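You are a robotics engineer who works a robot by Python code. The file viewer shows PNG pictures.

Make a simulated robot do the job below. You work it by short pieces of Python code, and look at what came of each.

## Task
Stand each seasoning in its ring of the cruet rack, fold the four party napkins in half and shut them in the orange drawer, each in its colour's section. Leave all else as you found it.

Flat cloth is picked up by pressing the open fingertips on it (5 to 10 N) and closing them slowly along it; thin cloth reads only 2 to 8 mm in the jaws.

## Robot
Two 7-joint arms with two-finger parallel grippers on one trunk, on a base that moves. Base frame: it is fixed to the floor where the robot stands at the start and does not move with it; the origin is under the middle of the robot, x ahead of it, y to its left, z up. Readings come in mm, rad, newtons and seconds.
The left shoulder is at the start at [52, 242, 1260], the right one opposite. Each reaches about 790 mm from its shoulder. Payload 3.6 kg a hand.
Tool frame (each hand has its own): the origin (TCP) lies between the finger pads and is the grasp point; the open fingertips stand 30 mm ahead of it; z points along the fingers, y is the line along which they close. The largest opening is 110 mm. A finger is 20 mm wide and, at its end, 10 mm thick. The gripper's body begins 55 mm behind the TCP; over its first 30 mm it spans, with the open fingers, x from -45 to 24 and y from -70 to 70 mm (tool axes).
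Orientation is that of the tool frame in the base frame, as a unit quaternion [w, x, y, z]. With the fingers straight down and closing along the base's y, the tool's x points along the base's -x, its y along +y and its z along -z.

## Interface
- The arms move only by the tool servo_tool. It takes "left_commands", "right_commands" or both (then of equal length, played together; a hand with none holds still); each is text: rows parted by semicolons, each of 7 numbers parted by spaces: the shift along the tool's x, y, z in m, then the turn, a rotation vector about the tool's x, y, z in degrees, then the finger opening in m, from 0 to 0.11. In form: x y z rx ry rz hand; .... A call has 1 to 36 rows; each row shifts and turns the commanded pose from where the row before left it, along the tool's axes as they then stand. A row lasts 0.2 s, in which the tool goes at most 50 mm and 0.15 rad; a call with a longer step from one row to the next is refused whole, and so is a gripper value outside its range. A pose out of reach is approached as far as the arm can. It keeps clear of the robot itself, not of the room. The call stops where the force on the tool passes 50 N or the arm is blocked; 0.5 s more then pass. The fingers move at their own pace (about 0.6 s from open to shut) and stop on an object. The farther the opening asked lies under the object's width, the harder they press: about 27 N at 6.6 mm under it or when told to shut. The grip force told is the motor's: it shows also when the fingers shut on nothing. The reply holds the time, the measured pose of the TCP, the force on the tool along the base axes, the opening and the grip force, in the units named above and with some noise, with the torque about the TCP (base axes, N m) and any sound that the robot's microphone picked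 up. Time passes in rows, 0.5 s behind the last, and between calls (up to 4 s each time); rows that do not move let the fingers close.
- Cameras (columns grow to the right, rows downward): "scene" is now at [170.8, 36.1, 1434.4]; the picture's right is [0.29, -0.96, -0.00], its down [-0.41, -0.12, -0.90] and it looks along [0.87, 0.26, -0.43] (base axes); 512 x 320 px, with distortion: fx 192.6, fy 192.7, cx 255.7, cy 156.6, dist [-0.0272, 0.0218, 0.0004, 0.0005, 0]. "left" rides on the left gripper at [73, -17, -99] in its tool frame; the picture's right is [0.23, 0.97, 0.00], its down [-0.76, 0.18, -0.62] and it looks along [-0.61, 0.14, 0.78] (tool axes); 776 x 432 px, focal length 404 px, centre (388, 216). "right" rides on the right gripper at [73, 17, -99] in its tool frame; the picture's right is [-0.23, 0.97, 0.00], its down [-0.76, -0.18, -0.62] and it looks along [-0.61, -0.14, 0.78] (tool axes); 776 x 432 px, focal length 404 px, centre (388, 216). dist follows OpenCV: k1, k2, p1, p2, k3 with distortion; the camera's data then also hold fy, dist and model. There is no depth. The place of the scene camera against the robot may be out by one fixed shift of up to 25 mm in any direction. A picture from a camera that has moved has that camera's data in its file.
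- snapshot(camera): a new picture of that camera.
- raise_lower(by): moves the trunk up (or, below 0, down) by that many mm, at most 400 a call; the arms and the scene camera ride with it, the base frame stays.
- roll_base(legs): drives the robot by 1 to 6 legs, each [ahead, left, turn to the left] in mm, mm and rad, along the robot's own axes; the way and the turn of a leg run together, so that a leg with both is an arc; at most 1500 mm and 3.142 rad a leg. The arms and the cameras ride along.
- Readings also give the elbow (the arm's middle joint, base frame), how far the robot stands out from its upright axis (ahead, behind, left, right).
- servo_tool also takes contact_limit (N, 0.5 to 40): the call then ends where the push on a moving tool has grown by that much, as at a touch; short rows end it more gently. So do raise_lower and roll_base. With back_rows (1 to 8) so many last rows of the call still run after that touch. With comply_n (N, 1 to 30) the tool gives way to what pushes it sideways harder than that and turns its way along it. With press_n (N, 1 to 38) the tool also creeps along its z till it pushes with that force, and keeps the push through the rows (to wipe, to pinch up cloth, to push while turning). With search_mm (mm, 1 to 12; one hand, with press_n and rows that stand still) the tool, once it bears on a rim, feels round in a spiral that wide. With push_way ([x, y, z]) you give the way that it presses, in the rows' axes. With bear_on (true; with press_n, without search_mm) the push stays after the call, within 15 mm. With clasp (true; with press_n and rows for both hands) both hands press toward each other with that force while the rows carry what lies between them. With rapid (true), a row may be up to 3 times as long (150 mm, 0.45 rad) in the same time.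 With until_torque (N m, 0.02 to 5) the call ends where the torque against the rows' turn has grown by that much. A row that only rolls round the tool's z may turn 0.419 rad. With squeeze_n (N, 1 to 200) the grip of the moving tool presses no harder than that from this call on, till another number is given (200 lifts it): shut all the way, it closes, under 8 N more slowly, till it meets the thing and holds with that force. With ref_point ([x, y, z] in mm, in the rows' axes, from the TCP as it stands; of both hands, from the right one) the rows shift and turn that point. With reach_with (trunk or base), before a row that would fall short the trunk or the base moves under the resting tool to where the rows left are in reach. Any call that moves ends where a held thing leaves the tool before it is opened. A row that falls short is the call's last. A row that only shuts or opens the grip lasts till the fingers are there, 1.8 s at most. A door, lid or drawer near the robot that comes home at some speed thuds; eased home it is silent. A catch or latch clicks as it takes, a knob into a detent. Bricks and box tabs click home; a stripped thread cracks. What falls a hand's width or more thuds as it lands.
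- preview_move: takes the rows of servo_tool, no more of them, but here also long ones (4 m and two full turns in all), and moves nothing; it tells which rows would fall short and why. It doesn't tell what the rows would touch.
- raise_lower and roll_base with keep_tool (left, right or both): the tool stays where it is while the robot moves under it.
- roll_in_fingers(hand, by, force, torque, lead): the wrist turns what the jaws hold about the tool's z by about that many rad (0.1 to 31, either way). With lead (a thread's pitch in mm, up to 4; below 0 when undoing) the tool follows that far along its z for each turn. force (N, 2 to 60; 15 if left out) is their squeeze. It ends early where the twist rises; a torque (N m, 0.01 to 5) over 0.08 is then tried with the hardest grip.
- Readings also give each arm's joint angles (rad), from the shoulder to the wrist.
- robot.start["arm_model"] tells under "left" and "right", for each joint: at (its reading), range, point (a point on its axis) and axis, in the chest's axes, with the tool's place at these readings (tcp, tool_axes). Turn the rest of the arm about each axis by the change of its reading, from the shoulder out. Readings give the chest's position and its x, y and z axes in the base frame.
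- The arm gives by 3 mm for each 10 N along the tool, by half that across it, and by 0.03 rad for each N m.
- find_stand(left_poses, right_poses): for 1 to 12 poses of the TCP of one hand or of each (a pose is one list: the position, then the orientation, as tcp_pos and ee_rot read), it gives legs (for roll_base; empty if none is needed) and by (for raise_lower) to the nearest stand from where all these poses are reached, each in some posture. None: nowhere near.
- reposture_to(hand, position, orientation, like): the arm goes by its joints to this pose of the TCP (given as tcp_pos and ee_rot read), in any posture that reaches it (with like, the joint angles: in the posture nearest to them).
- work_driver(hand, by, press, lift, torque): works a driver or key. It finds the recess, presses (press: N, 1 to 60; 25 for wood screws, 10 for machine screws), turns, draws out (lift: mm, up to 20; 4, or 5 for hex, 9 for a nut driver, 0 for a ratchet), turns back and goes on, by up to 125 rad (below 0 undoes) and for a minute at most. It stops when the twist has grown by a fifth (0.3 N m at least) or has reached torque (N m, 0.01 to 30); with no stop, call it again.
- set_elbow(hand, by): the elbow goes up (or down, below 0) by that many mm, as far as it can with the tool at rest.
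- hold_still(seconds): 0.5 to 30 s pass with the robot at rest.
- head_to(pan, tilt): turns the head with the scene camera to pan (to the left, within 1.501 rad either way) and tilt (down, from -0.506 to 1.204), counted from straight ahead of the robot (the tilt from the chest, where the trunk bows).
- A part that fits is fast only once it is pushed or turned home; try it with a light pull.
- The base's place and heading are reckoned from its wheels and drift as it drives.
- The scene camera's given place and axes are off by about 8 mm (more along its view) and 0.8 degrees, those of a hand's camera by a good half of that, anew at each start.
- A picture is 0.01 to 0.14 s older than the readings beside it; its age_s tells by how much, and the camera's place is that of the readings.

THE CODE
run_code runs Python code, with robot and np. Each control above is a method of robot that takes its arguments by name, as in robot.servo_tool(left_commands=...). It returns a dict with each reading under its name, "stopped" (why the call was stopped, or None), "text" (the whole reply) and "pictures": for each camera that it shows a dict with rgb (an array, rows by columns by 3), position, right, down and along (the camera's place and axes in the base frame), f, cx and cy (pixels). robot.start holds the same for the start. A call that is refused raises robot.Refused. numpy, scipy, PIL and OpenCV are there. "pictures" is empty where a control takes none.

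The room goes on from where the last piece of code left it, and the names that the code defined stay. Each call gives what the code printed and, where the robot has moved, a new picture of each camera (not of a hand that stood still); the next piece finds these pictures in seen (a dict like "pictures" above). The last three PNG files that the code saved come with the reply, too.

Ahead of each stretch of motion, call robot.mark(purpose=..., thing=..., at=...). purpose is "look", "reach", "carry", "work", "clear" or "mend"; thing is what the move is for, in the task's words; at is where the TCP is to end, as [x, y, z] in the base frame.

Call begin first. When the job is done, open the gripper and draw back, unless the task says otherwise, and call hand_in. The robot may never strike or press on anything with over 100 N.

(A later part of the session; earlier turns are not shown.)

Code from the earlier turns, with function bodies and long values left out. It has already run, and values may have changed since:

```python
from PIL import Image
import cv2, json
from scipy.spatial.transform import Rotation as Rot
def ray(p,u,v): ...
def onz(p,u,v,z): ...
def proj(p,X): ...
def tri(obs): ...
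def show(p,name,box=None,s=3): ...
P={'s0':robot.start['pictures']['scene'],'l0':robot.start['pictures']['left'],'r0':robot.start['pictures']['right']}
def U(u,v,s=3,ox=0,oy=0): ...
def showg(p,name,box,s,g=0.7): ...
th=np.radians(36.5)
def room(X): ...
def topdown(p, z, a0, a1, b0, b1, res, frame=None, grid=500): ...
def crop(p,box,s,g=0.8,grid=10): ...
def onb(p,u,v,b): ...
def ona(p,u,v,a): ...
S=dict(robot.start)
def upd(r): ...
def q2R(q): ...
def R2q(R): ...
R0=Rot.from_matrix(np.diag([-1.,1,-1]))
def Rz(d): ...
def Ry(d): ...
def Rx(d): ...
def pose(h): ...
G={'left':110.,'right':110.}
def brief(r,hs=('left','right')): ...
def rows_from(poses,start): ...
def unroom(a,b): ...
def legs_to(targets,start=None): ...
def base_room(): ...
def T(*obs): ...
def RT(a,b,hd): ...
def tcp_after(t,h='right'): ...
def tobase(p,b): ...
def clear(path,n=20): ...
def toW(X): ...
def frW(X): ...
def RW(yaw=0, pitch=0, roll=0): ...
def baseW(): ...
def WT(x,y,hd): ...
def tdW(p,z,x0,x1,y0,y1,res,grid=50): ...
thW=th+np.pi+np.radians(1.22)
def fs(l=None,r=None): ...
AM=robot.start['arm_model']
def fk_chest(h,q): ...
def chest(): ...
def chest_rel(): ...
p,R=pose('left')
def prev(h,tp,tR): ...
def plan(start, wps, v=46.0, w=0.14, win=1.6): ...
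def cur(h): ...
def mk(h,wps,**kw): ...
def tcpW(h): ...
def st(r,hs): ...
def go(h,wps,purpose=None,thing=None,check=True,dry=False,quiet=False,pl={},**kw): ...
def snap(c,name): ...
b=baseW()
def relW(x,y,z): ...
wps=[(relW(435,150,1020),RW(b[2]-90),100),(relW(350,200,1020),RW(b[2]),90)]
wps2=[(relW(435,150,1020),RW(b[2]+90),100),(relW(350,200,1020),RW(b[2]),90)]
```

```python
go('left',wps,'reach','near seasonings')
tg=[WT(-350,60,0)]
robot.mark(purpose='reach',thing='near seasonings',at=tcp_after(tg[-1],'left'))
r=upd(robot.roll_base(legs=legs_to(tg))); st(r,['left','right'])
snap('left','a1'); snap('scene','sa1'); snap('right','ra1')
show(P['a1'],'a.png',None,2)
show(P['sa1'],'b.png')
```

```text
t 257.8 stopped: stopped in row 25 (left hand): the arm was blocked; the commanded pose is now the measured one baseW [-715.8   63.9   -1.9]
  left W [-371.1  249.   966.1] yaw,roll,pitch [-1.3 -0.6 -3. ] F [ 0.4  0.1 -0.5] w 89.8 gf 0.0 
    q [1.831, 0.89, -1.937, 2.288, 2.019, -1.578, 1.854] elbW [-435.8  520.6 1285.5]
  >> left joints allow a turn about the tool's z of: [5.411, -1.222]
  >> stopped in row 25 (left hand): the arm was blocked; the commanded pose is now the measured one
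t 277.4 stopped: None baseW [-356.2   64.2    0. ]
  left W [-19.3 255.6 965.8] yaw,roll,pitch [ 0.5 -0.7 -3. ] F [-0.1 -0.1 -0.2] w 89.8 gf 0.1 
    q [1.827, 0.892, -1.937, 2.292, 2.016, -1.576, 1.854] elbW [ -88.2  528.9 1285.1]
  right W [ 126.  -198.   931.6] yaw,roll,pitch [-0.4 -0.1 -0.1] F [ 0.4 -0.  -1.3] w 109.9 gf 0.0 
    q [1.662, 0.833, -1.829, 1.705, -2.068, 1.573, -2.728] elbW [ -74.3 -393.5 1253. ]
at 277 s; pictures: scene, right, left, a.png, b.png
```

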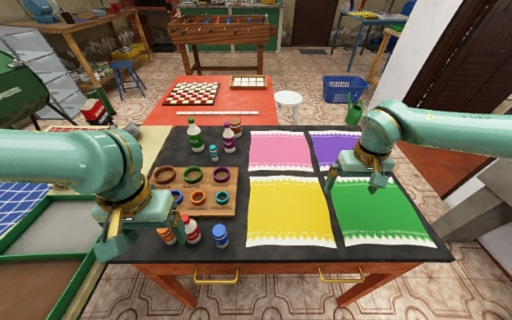

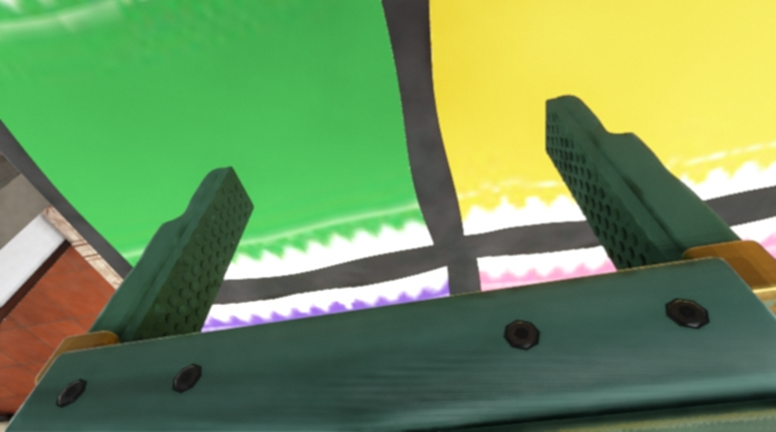

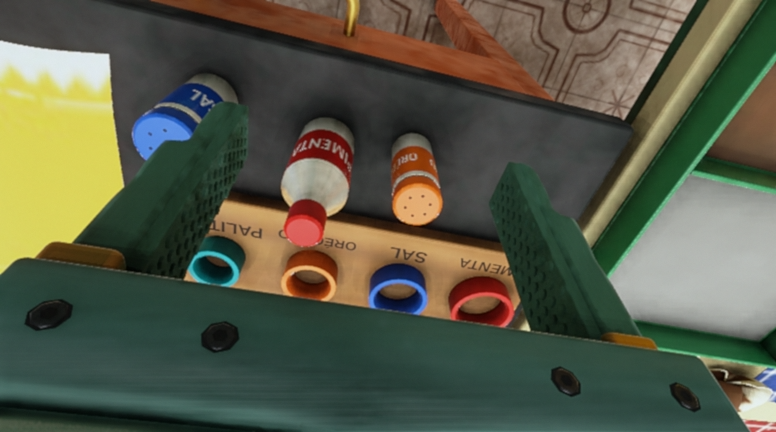

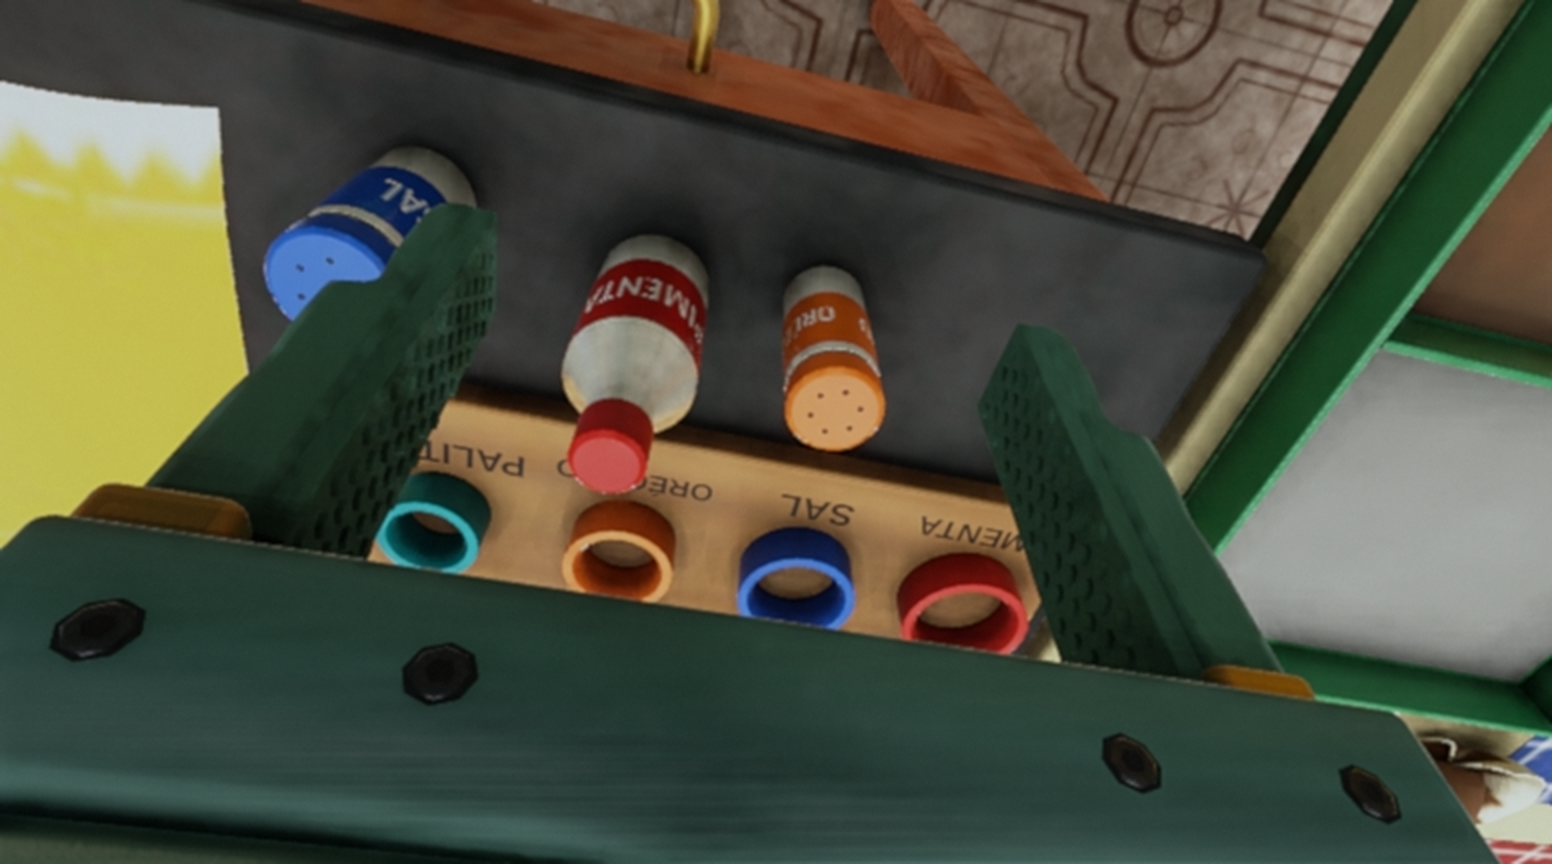

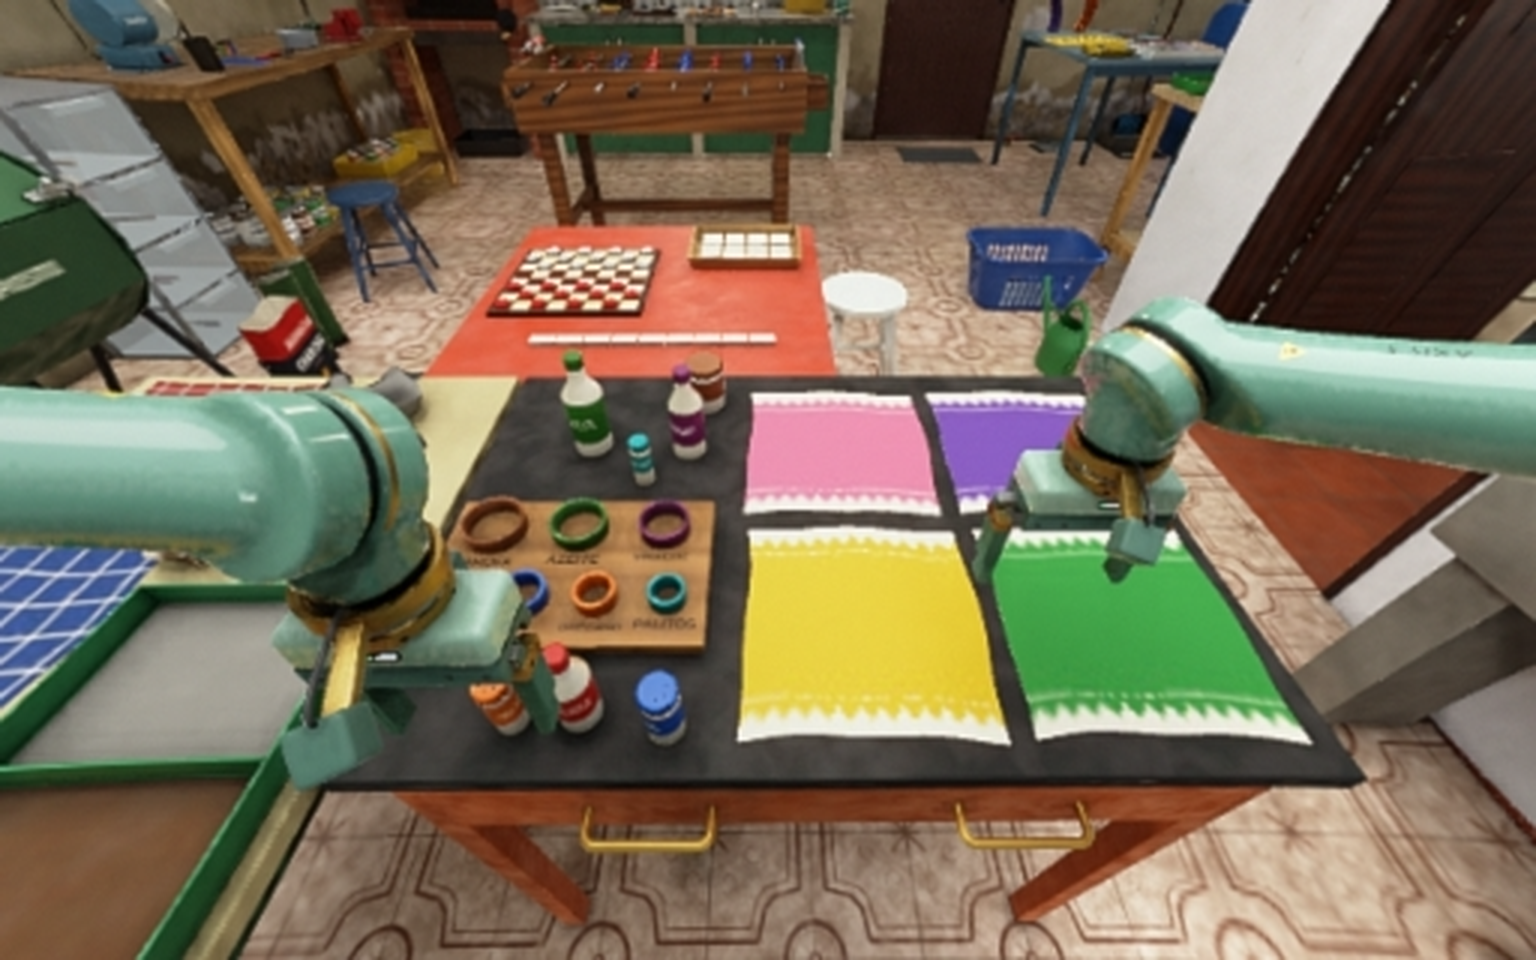

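```python
print(r['text'])
print(chest_rel())
for h in('left','right'):
    p_,R_,pts=fk_chest(h,S[h+'_joint angles']); c,A=chest(); print(h,toW(c+A@p_), tcpW(h)); print([toW(c+A@x) for x in pts])
```

```text
time_s: 277.4
left_tcp_pos: [1771.9, -285.1, 965.8]
left_ee_rot: [-0.014, 0.945, 0.327, 0.023]
left_contact_force: [0.0, 0.1, -0.2]
left_ft_torque: [0.0, -0.01, 0.02]
left_grip_width: 89.8
left_grip_force: 0.1
left_joint angles: [1.827, 0.892, -1.937, 2.292, 2.016, -1.576, 1.854]
left_elbow: [1993.6, -459.1, 1285.1]
right_tcp_pos: [1379.4, -15.2, 931.6]
right_ee_rot: [-0.001, 0.947, 0.32, 0.001]
right_contact_force: [-0.3, -0.2, -1.3]
right_ft_torque: [0.03, 0.0, 0.01]
right_grip_width: 109.9
right_grip_force: 0.0
right_joint angles: [1.662, 0.833, -1.829, 1.705, -2.068, 1.573, -2.728]
right_elbow: [1418.3, 262.0, 1253.0]
trunk travel left (down, up): [-375.0, 388.0]
robot x, y, heading: [1921.3, 72.4, -2.483]
stands out: [538.0, 306.0, 537.0, 526.0]
chest position: [1894.2, 55.6, 1203.6]
chest axes: [[-0.7894, -0.6073, -0.0896], [0.6098, -0.7926, 0.0002], [-0.0711, -0.0545, 0.996]]
head pan, tilt: [0.002, 0.752]
stops so far: 4
(array([  31.7,   -3.3, 1203.6]), np.float64(5.140595809127898), np.float64(-0.16283068658280414))
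left [-20.6 256.2 965.9] [-19.3 255.6 965.8]
[array([-304.8,  234.7, 1202.1]), array([-304.7,  302.7, 1202.1]), array([-246.5,  375.4, 1211.9]), array([ -88.3,  527.9, 1227.9]), array([ -44. ,  445.6, 1203.3]), array([ -10.4,  258.6, 1155.6]), array([ -13.4,  257.9, 1100.7])]
right [ 124.9 -198.8  931.6] [ 126.  -198.   931.6]
[array([-305.7, -112.7, 1202. ]), array([-305.9, -180.7, 1202. ]), array([-243.2, -250.1, 1202.2]), array([ -75.8, -393.2, 1195.1]), array([   3.7, -343.7, 1170.9]), array([ 125.4, -198.5, 1121.6]), array([ 125.2, -198.5, 1066.6])]
at 277 s; pictures: none, as the robot has not moved
```

```python
for k,p in P.items(): print(k,room(p['position']))
o=[topdown(P[k],0,a0,a0+1200,b0,b0+1400,2.5,(th,0,0),200) for k,a0,b0 in (('l6',-1200,-3000),('l9',1400,-1800),('s10',-100,-3000),('s14',700,-1700))]
Image.fromarray(np.vstack([np.hstack(o[:2]),np.hstack(o[2:])])).save('a.png')
Image.fromarray(np.vstack([crop(P['l6'],(270,60,500,170),6),crop(P['l9'],(270,60,500,170),6)])).save('b.png')
```

```text
s0 [ 158.8  -72.6 1434.4]
l0 [ 407.9 -201.7  991.9]
r0 [ 188.5 -437.4  964.3]
s1 [  45.7 -154.7 1433. ]
s2 [ 152.8   -0.9 1409.4]
s3 [  96.9  -71.7 1357.2]
s4 [ -26.  -137.8 1445.7]
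l1 [ 545.  -260.2  990.7]
s5 [ 525.5 -227.9 1398.1]
l2 [967.4 -79.4 990.7]
r2 [ 782.4 -432.8  964.8]
l3 [1347.4  -70.   989.3]
s6 [ 879.5 -307.5 1417.8]
s7 [-139.2 -169.8 1590.7]
l4 [ 289.4 -373.5 1171.3]
s8 [-293.  -187.6 1585.1]
s9 [-334.7 -161.6 1573.9]
l5 [-393.7 -669.8 1172. ]
s10 [ -367.  -2231.1  1579.2]
l6 [   68.8 -2430.3  1169.9]
r6 [ -278.9 -2624.7  1142. ]
s11 [  428.4 -2334.3  1554.6]
l7 [  787.8 -1967.5  1170. ]
r7 [  803.9 -2366.3  1143. ]
s12 [  547.9 -2234.1  1614.4]
l8 [  950.6 -1967.6  1171.8]
s13 [ 1936.4 -2307.3  1556.5]
s14 [ 1788.4 -1075.8  1340.7]
r9 [1538.2 -830.  1084.9]
l9 [ 1352.9 -1187.2  1113.6]
a1 [ 1321.8 -1264.9  1069.8]
sa1 [ 1428.2 -1084.6  1339.8]
ra1 [1175.  -847.2 1029.7]
at 277 s; pictures: a.png, b.png
```

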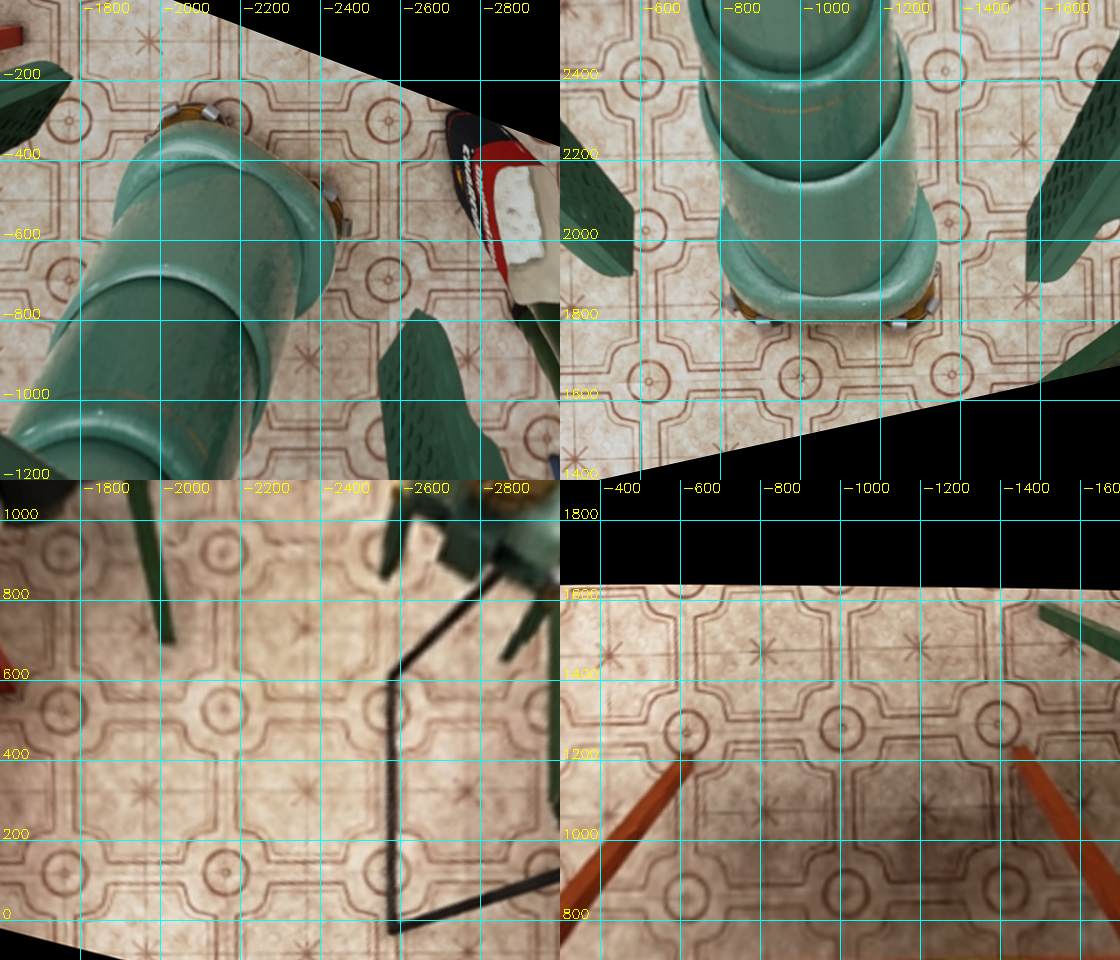

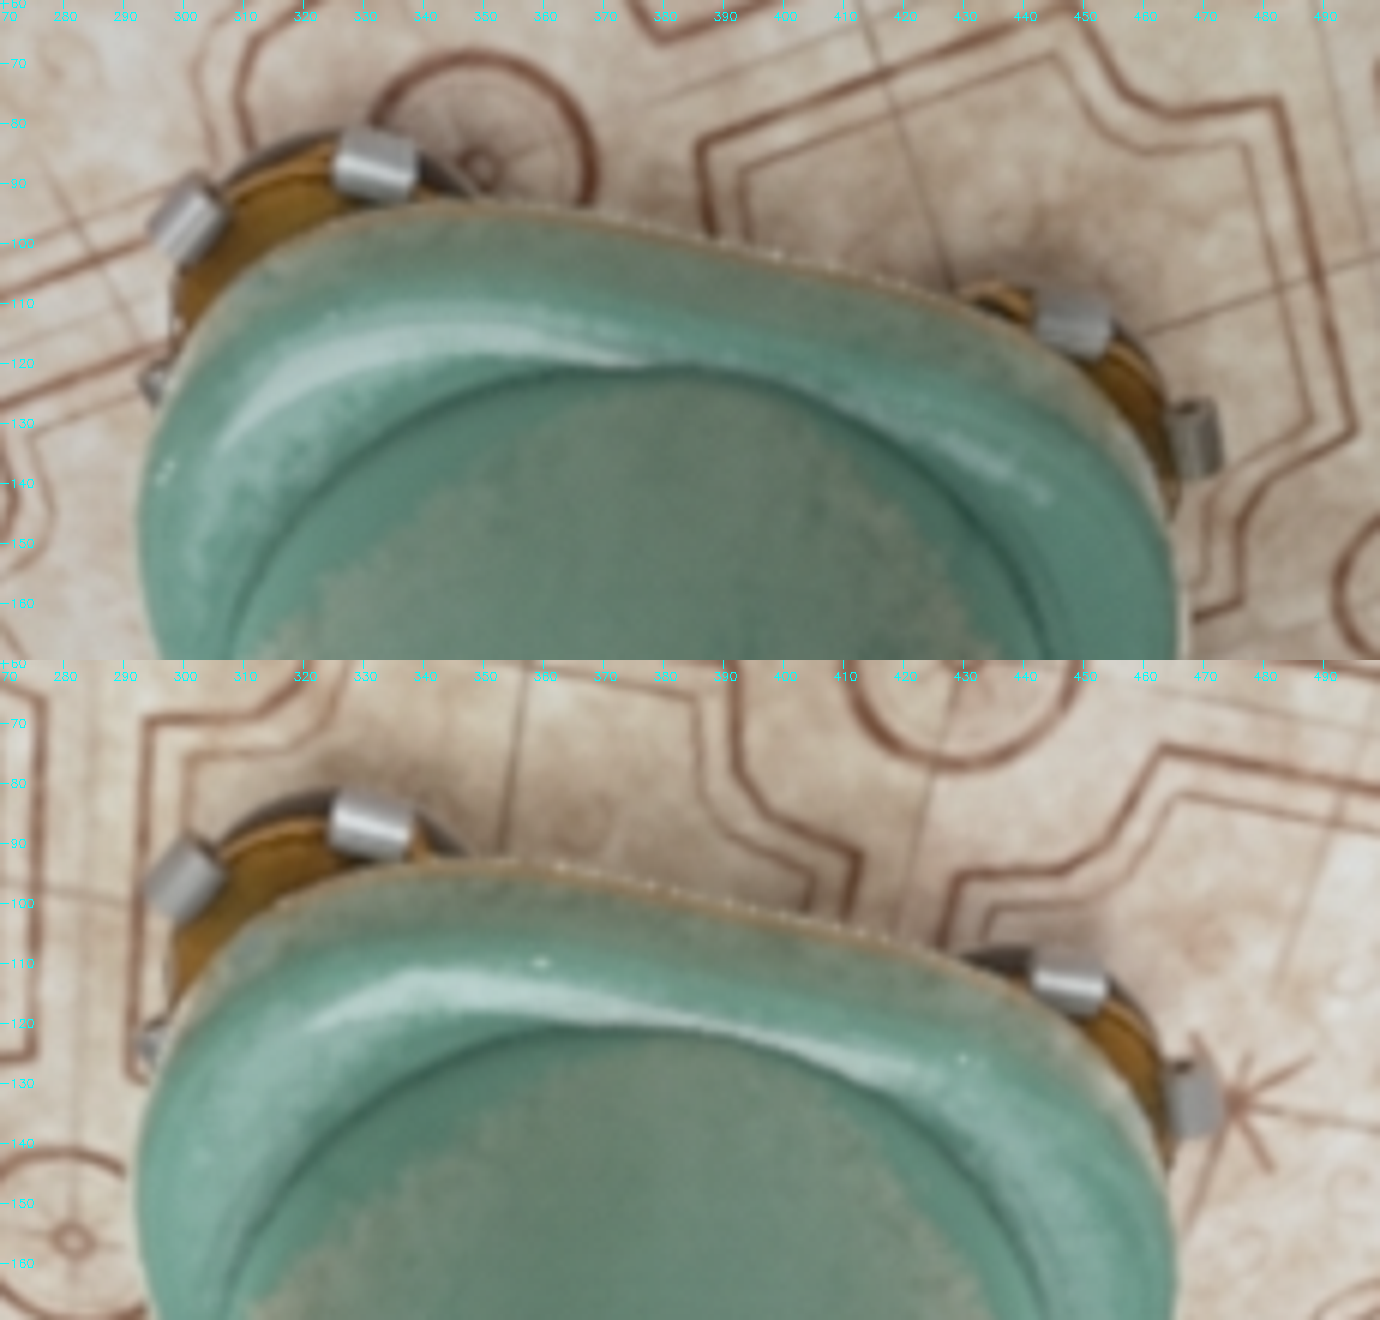

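```python
def diag():
    c,A=chest()
    for h in('left','right'):
        p_,R_,pts=fk_chest(h,S[h+'_joint angles']); print(h,'tcpW',tcpW(h),'fk',toW(c+A@p_),'elbow read',toW(S[h+'_elbow']),'fk',toW(c+A@pts[3]))
    print('chest',chest_rel(),S['trunk travel left (down, up)'])
c=np.array([776.6,340.7,1253.4]); A=np.array([[0.7947,0.5946,-0.1217],[-0.599,0.8007,0.0007],[0.0978,0.0723,0.9926]]).T
p_,R_,pts=fk_chest('left',[1.237,0.405,-1.459,1.487,1.702,-1.766,-1.511]); print('at the first stop: fk tcp',c+A@p_,'read [1076.2 688.4 890.7]; fk elbow',c+A@pts[3],'read [775.5 760.8 1141.3]')
def up_rows(h,dz,n):
    p,R=pose(h); return ';'.join(rows_from([(p+[0,0,dz*(i+1)/n],R,G[h]) for i in range(n)],(p,R)))
diag()
robot.mark(purpose='mend',thing='hands sank below their commanded height',at=[float(v) for v in np.array(S['left_tcp_pos'])+[0,0,60]])
r=upd(robot.servo_tool(left_commands=up_rows('left',60,3),right_commands=up_rows('right',60,3)))
st(r,['left','right']); diag()
```

```text
at the first stop: fk tcp [1074.8  688.5  891.2] read [1076.2 688.4 890.7]; fk elbow [ 805.   784.2 1123.3] read [775.5 760.8 1141.3]
left tcpW [-19.3 255.6 965.8] fk [-20.6 256.2 965.9] elbow read [ -88.2  528.9 1285.1] fk [ -88.3  527.9 1227.9]
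right tcpW [ 126.  -198.   931.6] fk [ 124.9 -198.8  931.6] elbow read [ -74.3 -393.5 1253. ] fk [ -75.8 -393.2 1195.1]
chest (array([  31.7,   -3.3, 1203.6]), np.float64(5.140595809127898), np.float64(-0.16283068658280414)) [-375.0, 388.0]
t 278.9 stopped: stopped in row 3 (left hand): the arm was blocked; the commanded pose is now the measured one baseW [-356.1   64.3    0. ]
  left W [-34.9 255.  973.6] yaw,roll,pitch [ 1.1 -1.5 -6.7] F [-0.1 -0.1  0.4] w 89.8 gf 0.2 
    q [1.852, 0.901, -1.937, 2.311, 2.1, -1.578, 1.854] elbW [ -92.9  531.6 1291.3]
  right W [ 122.5 -198.3  937.3] yaw,roll,pitch [-0.4 -0.  -0.3] F [ 0.  -0.3  0.2] w 109.9 gf 0.1 
    q [1.677, 0.845, -1.831, 1.73, -2.066, 1.585, -2.719] elbW [ -79.9 -395.5 1256.2]
  >> left joints allow a turn about the tool's z of: [5.585, -1.396]
  >> right joints allow a turn about the tool's z of: [6.109, -0.349]
  >> stopped in row 3 (left hand): the arm was blocked; the commanded pose is now the measured one
left tcpW [-34.9 255.  973.6] fk [-35.5 253.9 973.4] elbow read [ -92.9  531.6 1291.3] fk [ -90.7  529.9 1231.8]
right tcpW [ 122.5 -198.3  937.3] fk [ 120.4 -198.8  936.3] elbow read [ -79.9 -395.5 1256.2] fk [ -78.  -395.9 1197.4]
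chest (array([  31.9,   -3.3, 1202.7]), np.float64(5.180866100018241), np.float64(-0.1593226521970212)) [-375.0, 388.0]
at 279 s; pictures: scene, right, left
```

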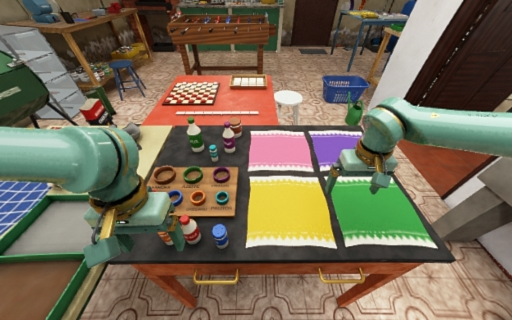

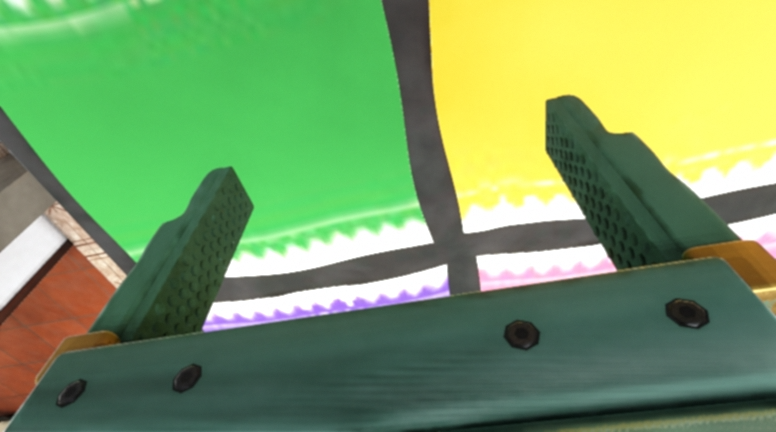

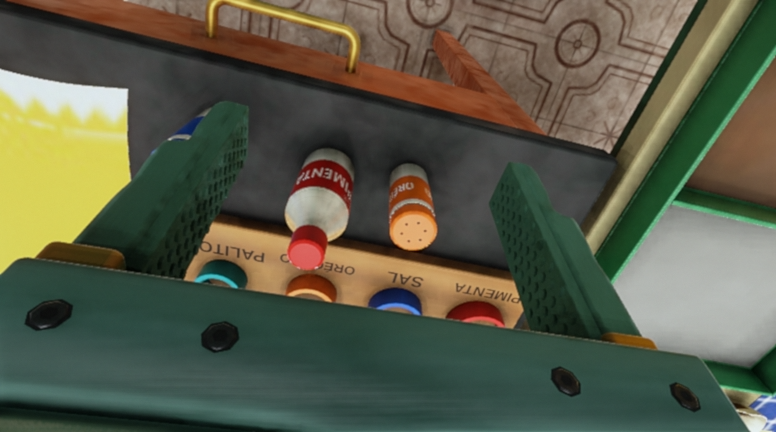

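```python
r=upd(robot.hold_still(seconds=3)); st(r,['left','right']); diag()
import inspect
print([m for m in dir(robot) if not m.startswith('_')])
```

```text
t 281.9 stopped: None baseW [-356.4   64.2    0. ]
  left W [-36.4 252.6 974. ] yaw,roll,pitch [ 1.  -1.4 -6.4] F [-0.4  0.7  0.1] w 89.8 gf 0.0 
    q [1.85, 0.899, -1.939, 2.313, 2.094, -1.578, 1.857] elbW [ -93.7  530.5 1291.6]
  right W [ 118.9 -199.2  936.1] yaw,roll,pitch [-0.4 -0.1 -0.1] F [-1.2  0.4  0.2] w 109.9 gf 0.0 
    q [1.674, 0.846, -1.831, 1.733, -2.068, 1.581, -2.717] elbW [ -81.9 -395.4 1258.1]
  >> left_mean force: [0.1, -0.1, 0.11]
  >> right_mean force: [0.12, -0.14, 0.03]
left tcpW [-36.4 252.6 974. ] fk [-37.7 255.1 973.7] elbow read [ -93.7  530.5 1291.6] fk [ -92.3  530.7 1232.7]
right tcpW [ 118.9 -199.2  936.1] fk [ 118.1 -197.2  936.6] elbow read [ -81.9 -395.4 1258.1] fk [ -80.3 -394.9 1198.1]
chest (array([  30.1,   -2. , 1203.7]), np.float64(5.106080444207309), np.float64(-0.15827140376895132)) [-375.0, 388.0]
['Refused', 'start']
at 282 s; pictures: scene
```

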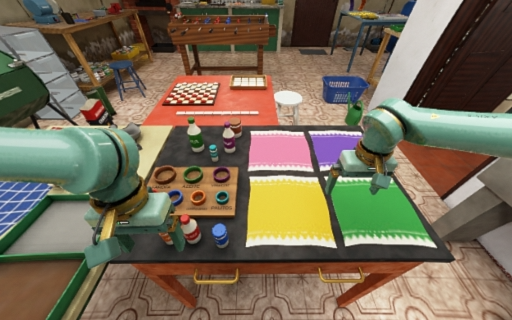

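```python
def go2(wl,wr,purpose=None,thing=None,check=True,pl={},**kw):
    pL,rl=mk('left',wl,**pl); pR,rr=mk('right',wr,**pl); n=max(len(rl),len(rr))
    rl+=['0 0 0 0 0 0 %.4f'%(pL[-1][2]/1000)]*(n-len(rl)); rr+=['0 0 0 0 0 0 %.4f'%(pR[-1][2]/1000)]*(n-len(rr))
    assert n<=36,n
    if check:
        t=robot.preview_move(left_commands=';'.join(rl),right_commands=';'.join(rr))['text']
        if 'every row is in reach' not in t: print('NOT MOVED:',t); raise RuntimeError('reach')
    if purpose: robot.mark(purpose=purpose,thing=thing,at=[float(x) for x in pL[-1][0]])
    r=upd(robot.servo_tool(left_commands=';'.join(rl),right_commands=';'.join(rr),**kw))
    G['left']=pL[-1][2]; G['right']=pR[-1][2]; st(r,['left','right']); return r
r=go2([([40,255,1030],RW(),90)],[([60,-260,1030],RW(),110)],'mend','hands sank below their commanded height',comply_n=30); diag()
```

```text
t 283.8 stopped: stopped in row 5 (left hand): the arm was blocked; the commanded pose is now the measured one baseW [-356.1   64.2    0. ]
  left W [ 32.7 254.2 974.5] yaw,roll,pitch [ 0.1 -0.8 -1.9] F [0.6 0.3 1.1] w 89.8 gf 0.0 
    q [1.834, 0.836, -1.904, 2.117, 2.072, -1.588, 1.728] elbW [ -78.8  518.  1290.5]
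  right W [  58.6 -260.5  975.5] yaw,roll,pitch [ 0.2  0.7 -0.2] F [0.4 0.4 0.5] w 109.9 gf 0.1 
    q [1.796, 1.147, -1.857, 1.997, -2.082, 1.669, -2.812] elbW [-153.7 -453.9 1272.3]
  >> left joints allow a turn about the tool's z of: [5.411, -1.571]
  >> right joints allow a turn about the tool's z of: [6.283, -0.175]
  >> stopped in row 5 (left hand): the arm was blocked; the commanded pose is now the measured one
left tcpW [ 32.7 254.2 974.5] fk [ 31.2 255.  975.4] elbow read [ -78.8  518.  1290.5] fk [ -74.6  516.3 1232.4]
right tcpW [  58.6 -260.5  975.5] fk [  58.8 -258.7  975. ] elbow read [-153.7 -453.9 1272.3] fk [-151.5 -452.8 1214.6]
chest (array([  33.3,   -2.1, 1203.8]), np.float64(5.226892433442249), np.float64(-0.1593226521970212)) [-375.0, 388.0]
at 284 s; pictures: scene, right, left
```

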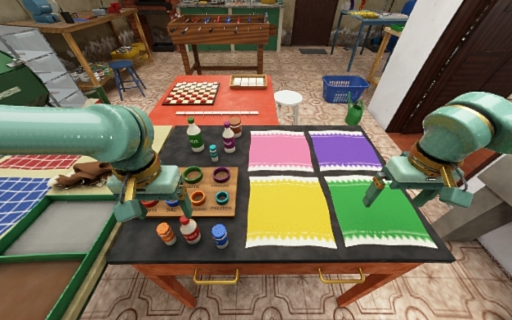

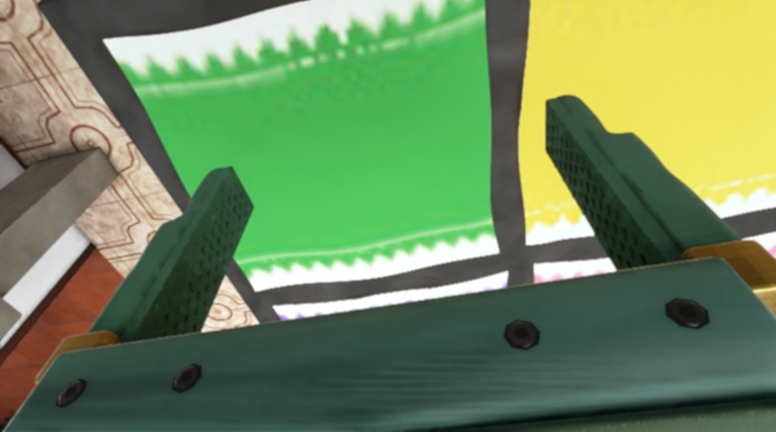

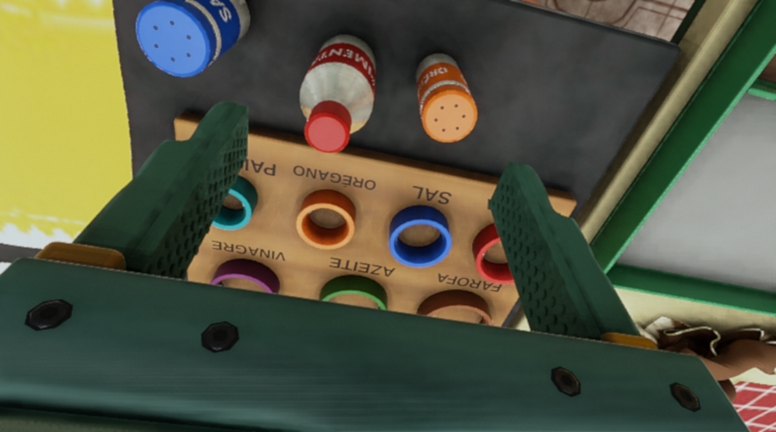

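```python
P['a2']=seen['left']; P['sa2']=seen['scene']
robot.mark(purpose='reach',thing='near seasonings',at=S['left_tcp_pos'])
r=upd(robot.servo_tool(left_commands='0 0 0 0 0 0 0.07')); G['left']=70; st(r,['left','right']); diag()
```

```text
t 285.2 stopped: stopped in row 1 (left hand): the arm was blocked; the commanded pose is now the measured one baseW [-356.1   64.3    0. ]
  left W [ 21.9 252.  920.2] yaw,roll,pitch [ 0.1 -1.2 -3.3] F [-0.3  0.9  0.3] w 70.4 gf 0.1 
    q [1.698, 0.82, -1.934, 2.096, 1.922, -1.501, 1.714] elbW [ -69.9  511.8 1257.5]
  right W [  52.3 -259.7  918.7] yaw,roll,pitch [ 0.1  0.6 -0.3] F [ 0.1  0.  -0.6] w 109.9 gf 0.1 
    q [1.665, 1.134, -1.881, 1.979, -2.131, 1.525, -2.733] elbW [-148.3 -452.  1250.7]
  >> left_mean force: [0.01, -0.14, -0.02]
  >> right_mean force: [0.02, 0.11, 0.07]
  >> left joints allow a turn about the tool's z of: [4.887, -1.396]
  >> stopped in row 1 (left hand): the arm was blocked; the commanded pose is now the measured one
left tcpW [ 21.9 252.  920.2] fk [ 21.  253.  920.8] elbow read [ -69.9  511.8 1257.5] fk [ -69.3  512.8 1200.5]
right tcpW [  52.3 -259.7  918.7] fk [  53.8 -258.8  920.3] elbow read [-148.3 -452.  1250.7] fk [-147.7 -450.9 1193.8]
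chest (array([  33.4,   -2.2, 1203.8]), np.float64(5.232645962334592), np.float64(-0.1593226521970212)) [-375.0, 388.0]
at 285 s; pictures: scene, right, left
```

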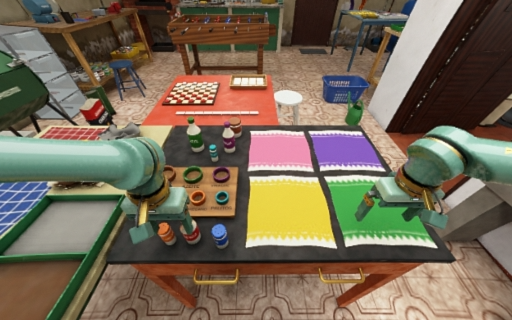

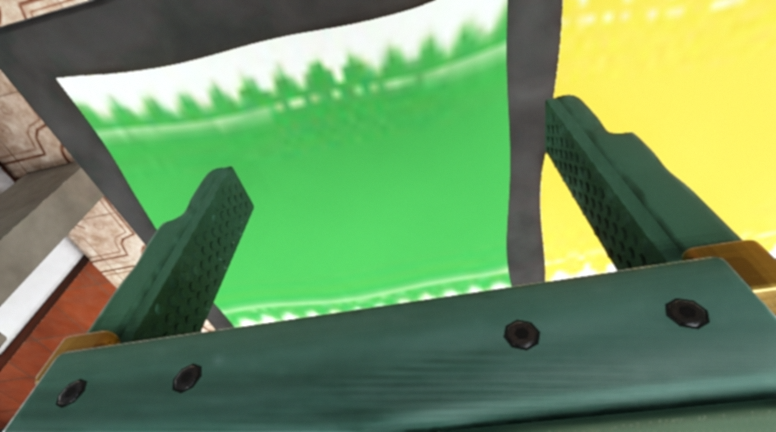

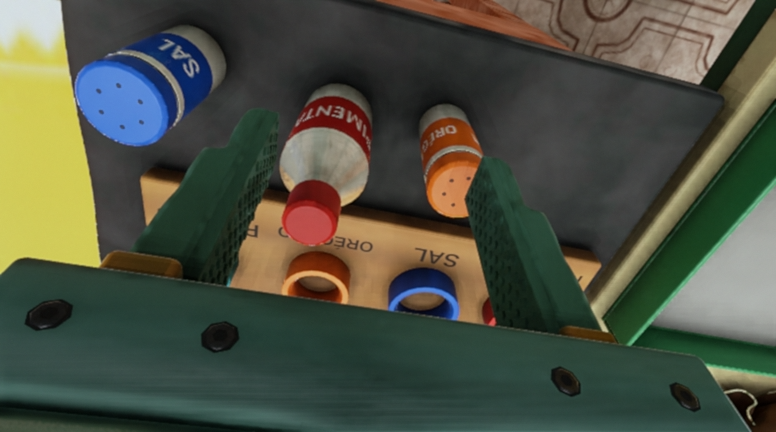

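```python
P['a3']=seen['left']
def camtool(h):
    s=1 if h=='left' else -1
    return dict(position=np.array([73,-17*s,-99.]),right=None)
# nominal camera in the tool frame, from the readings
def cam_in_tool(p,tp,tR):
    q=dict(p); q['position']=tR.inv().apply(p['position']-tp)
    for k in('right','down','along'): q[k]=tR.inv().apply(p[k])
    return q
CT={'left':cam_in_tool(P['l0'],np.array(robot.start['left_tcp_pos']),q2R(robot.start['left_ee_rot'])),'right':cam_in_tool(P['r0'],np.array(robot.start['right_tcp_pos']),q2R(robot.start['right_ee_rot']))}
np.set_printoptions(precision=3,suppress=True)
for h in CT: print(h,{k:v for k,v in CT[h].items() if k!='rgb'})
print(cam_in_tool(P['a3'],*pose('left'))['position'])
np.set_printoptions(precision=1,suppress=True)
ims=[]
for k,w in (('l0',110),('a2',89.8),('a3',70.4)):
    row=[]
    for sg in(-1,1):
        uv=proj(CT['left'],[[10,sg*w/2,30],[-10,sg*w/2,30],[10,sg*(w/2+10),30],[-10,sg*(w/2+10),30]]); print(k,sg,uv.ravel())
        c=uv[:2].mean(0).astype(int); box=(c[0]-45,c[1]-45,c[0]+45,c[1]+45)
        im=crop(P[k],box,6,g=0.6)
        for u in uv: cv2.circle(im,(int((u[0]-box[0]+.5)*6),int((u[1]-box[1]+.5)*6)),3,(255,0,255),-1)
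        row.append(im)
    ims.append(np.vstack(row))
Image.fromarray(np.hstack(ims)).save('a.png')
```

```text
left {'position': array([ 73.337, -18.553, -99.4  ]), 'right': array([0.226, 0.974, 0.   ]), 'down': array([-0.763,  0.177, -0.622]), 'along': array([-0.605,  0.14 ,  0.783]), 'f': 404.5, 'cx': 388.0, 'cy': 216.0, 'age_s': 0.042}
right {'position': array([ 73.704,  18.3  , -97.848]), 'right': array([-0.228,  0.974,  0.   ]), 'down': array([-0.763, -0.179, -0.621]), 'along': array([-0.605, -0.142,  0.784]), 'f': 404.5, 'cx': 388.0, 'cy': 216.0, 'age_s': 0.02}
[ 73.796 -16.258 -98.497]
l0 -1 [238.4 100.2 238.3 151.8 207.2  93.6 209.7 146.3]
l0 1 [542.6 164.6 519.8 206.5 567.2 169.8 542.8 211. ]
a2 -1 [269.2 106.7 266.6 157.3 238.7 100.3 238.5 151.9]
a2 1 [517.3 159.2 496.2 201.9 542.4 164.5 519.6 206.5]
a3 -1 [298.2 112.9 293.2 162.5 268.3 106.5 265.7 157.2]
a3 1 [492.6 154.  473.2 197.4 518.1 159.4 496.9 202.1]
at 285 s; pictures: a.png
```

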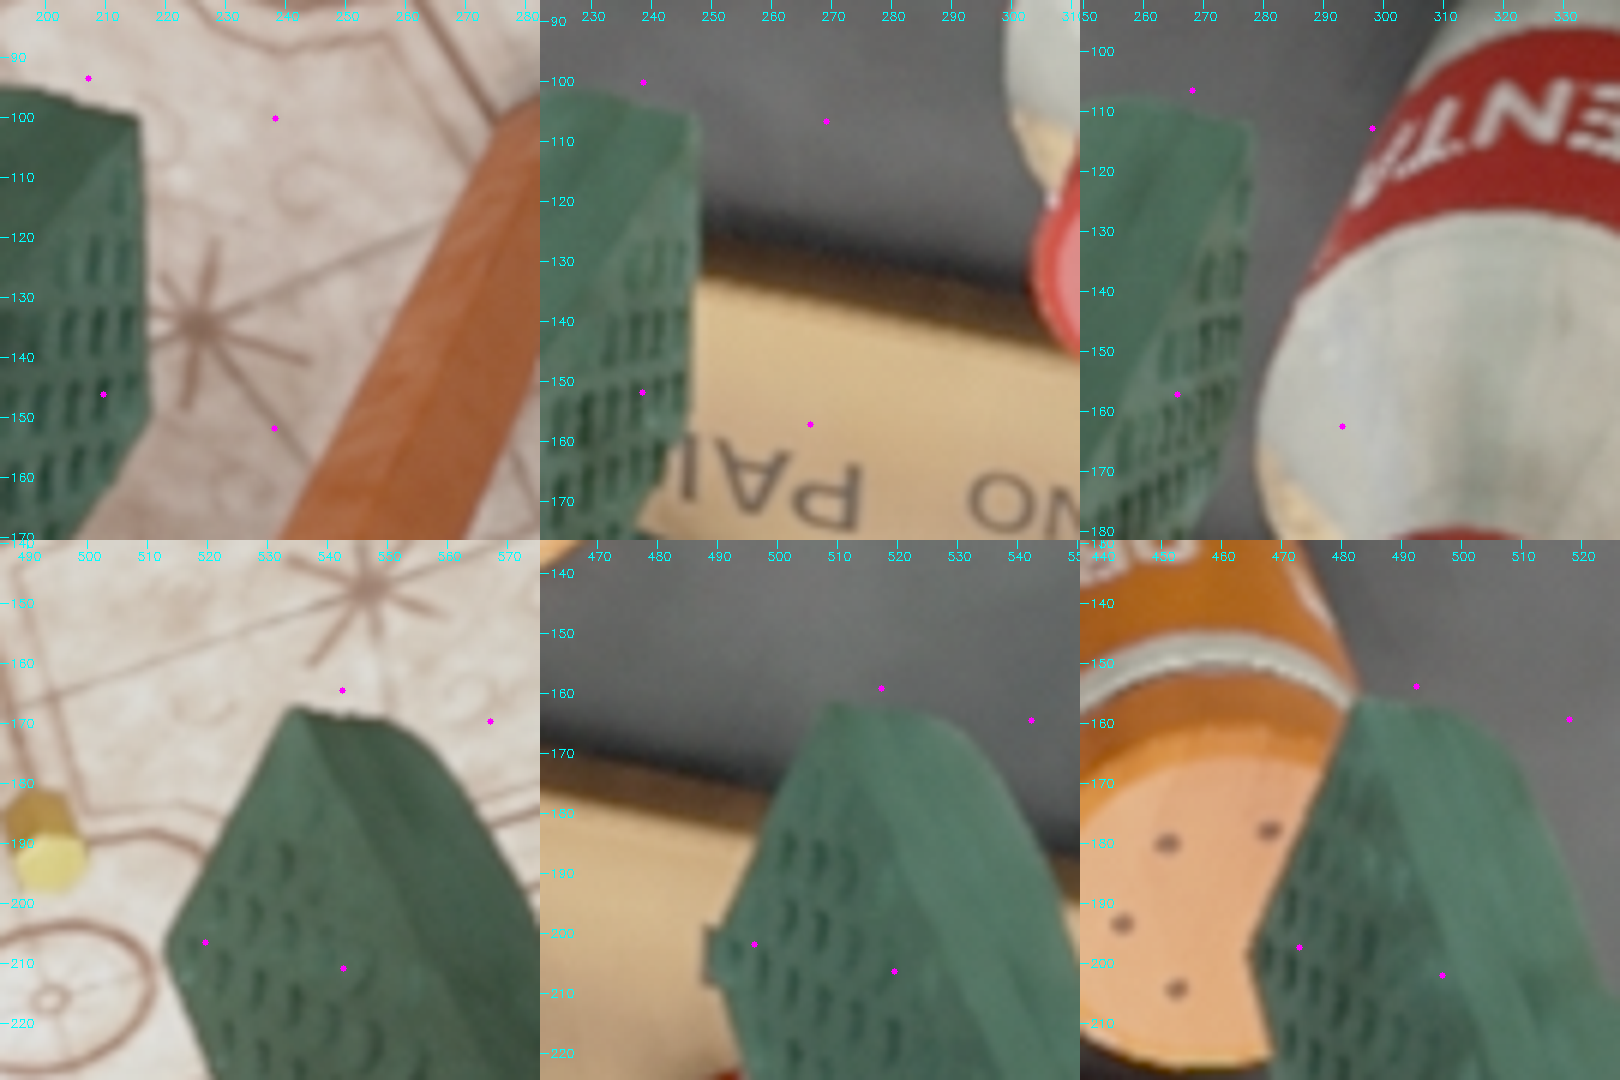

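```python
Image.fromarray(crop(P['a1'],(100,30,660,340),2.8,g=0.8,grid=20)).save('a.png')
Image.fromarray(crop(P['a2'],(120,0,700,330),2.7,g=0.8,grid=20)).save('b.png')
Image.fromarray(crop(P['a3'],(60,10,740,330),2.3,g=0.8,grid=20)).save('c.png')
```

```text
at 285 s; pictures: a.png, b.png, c.png
```

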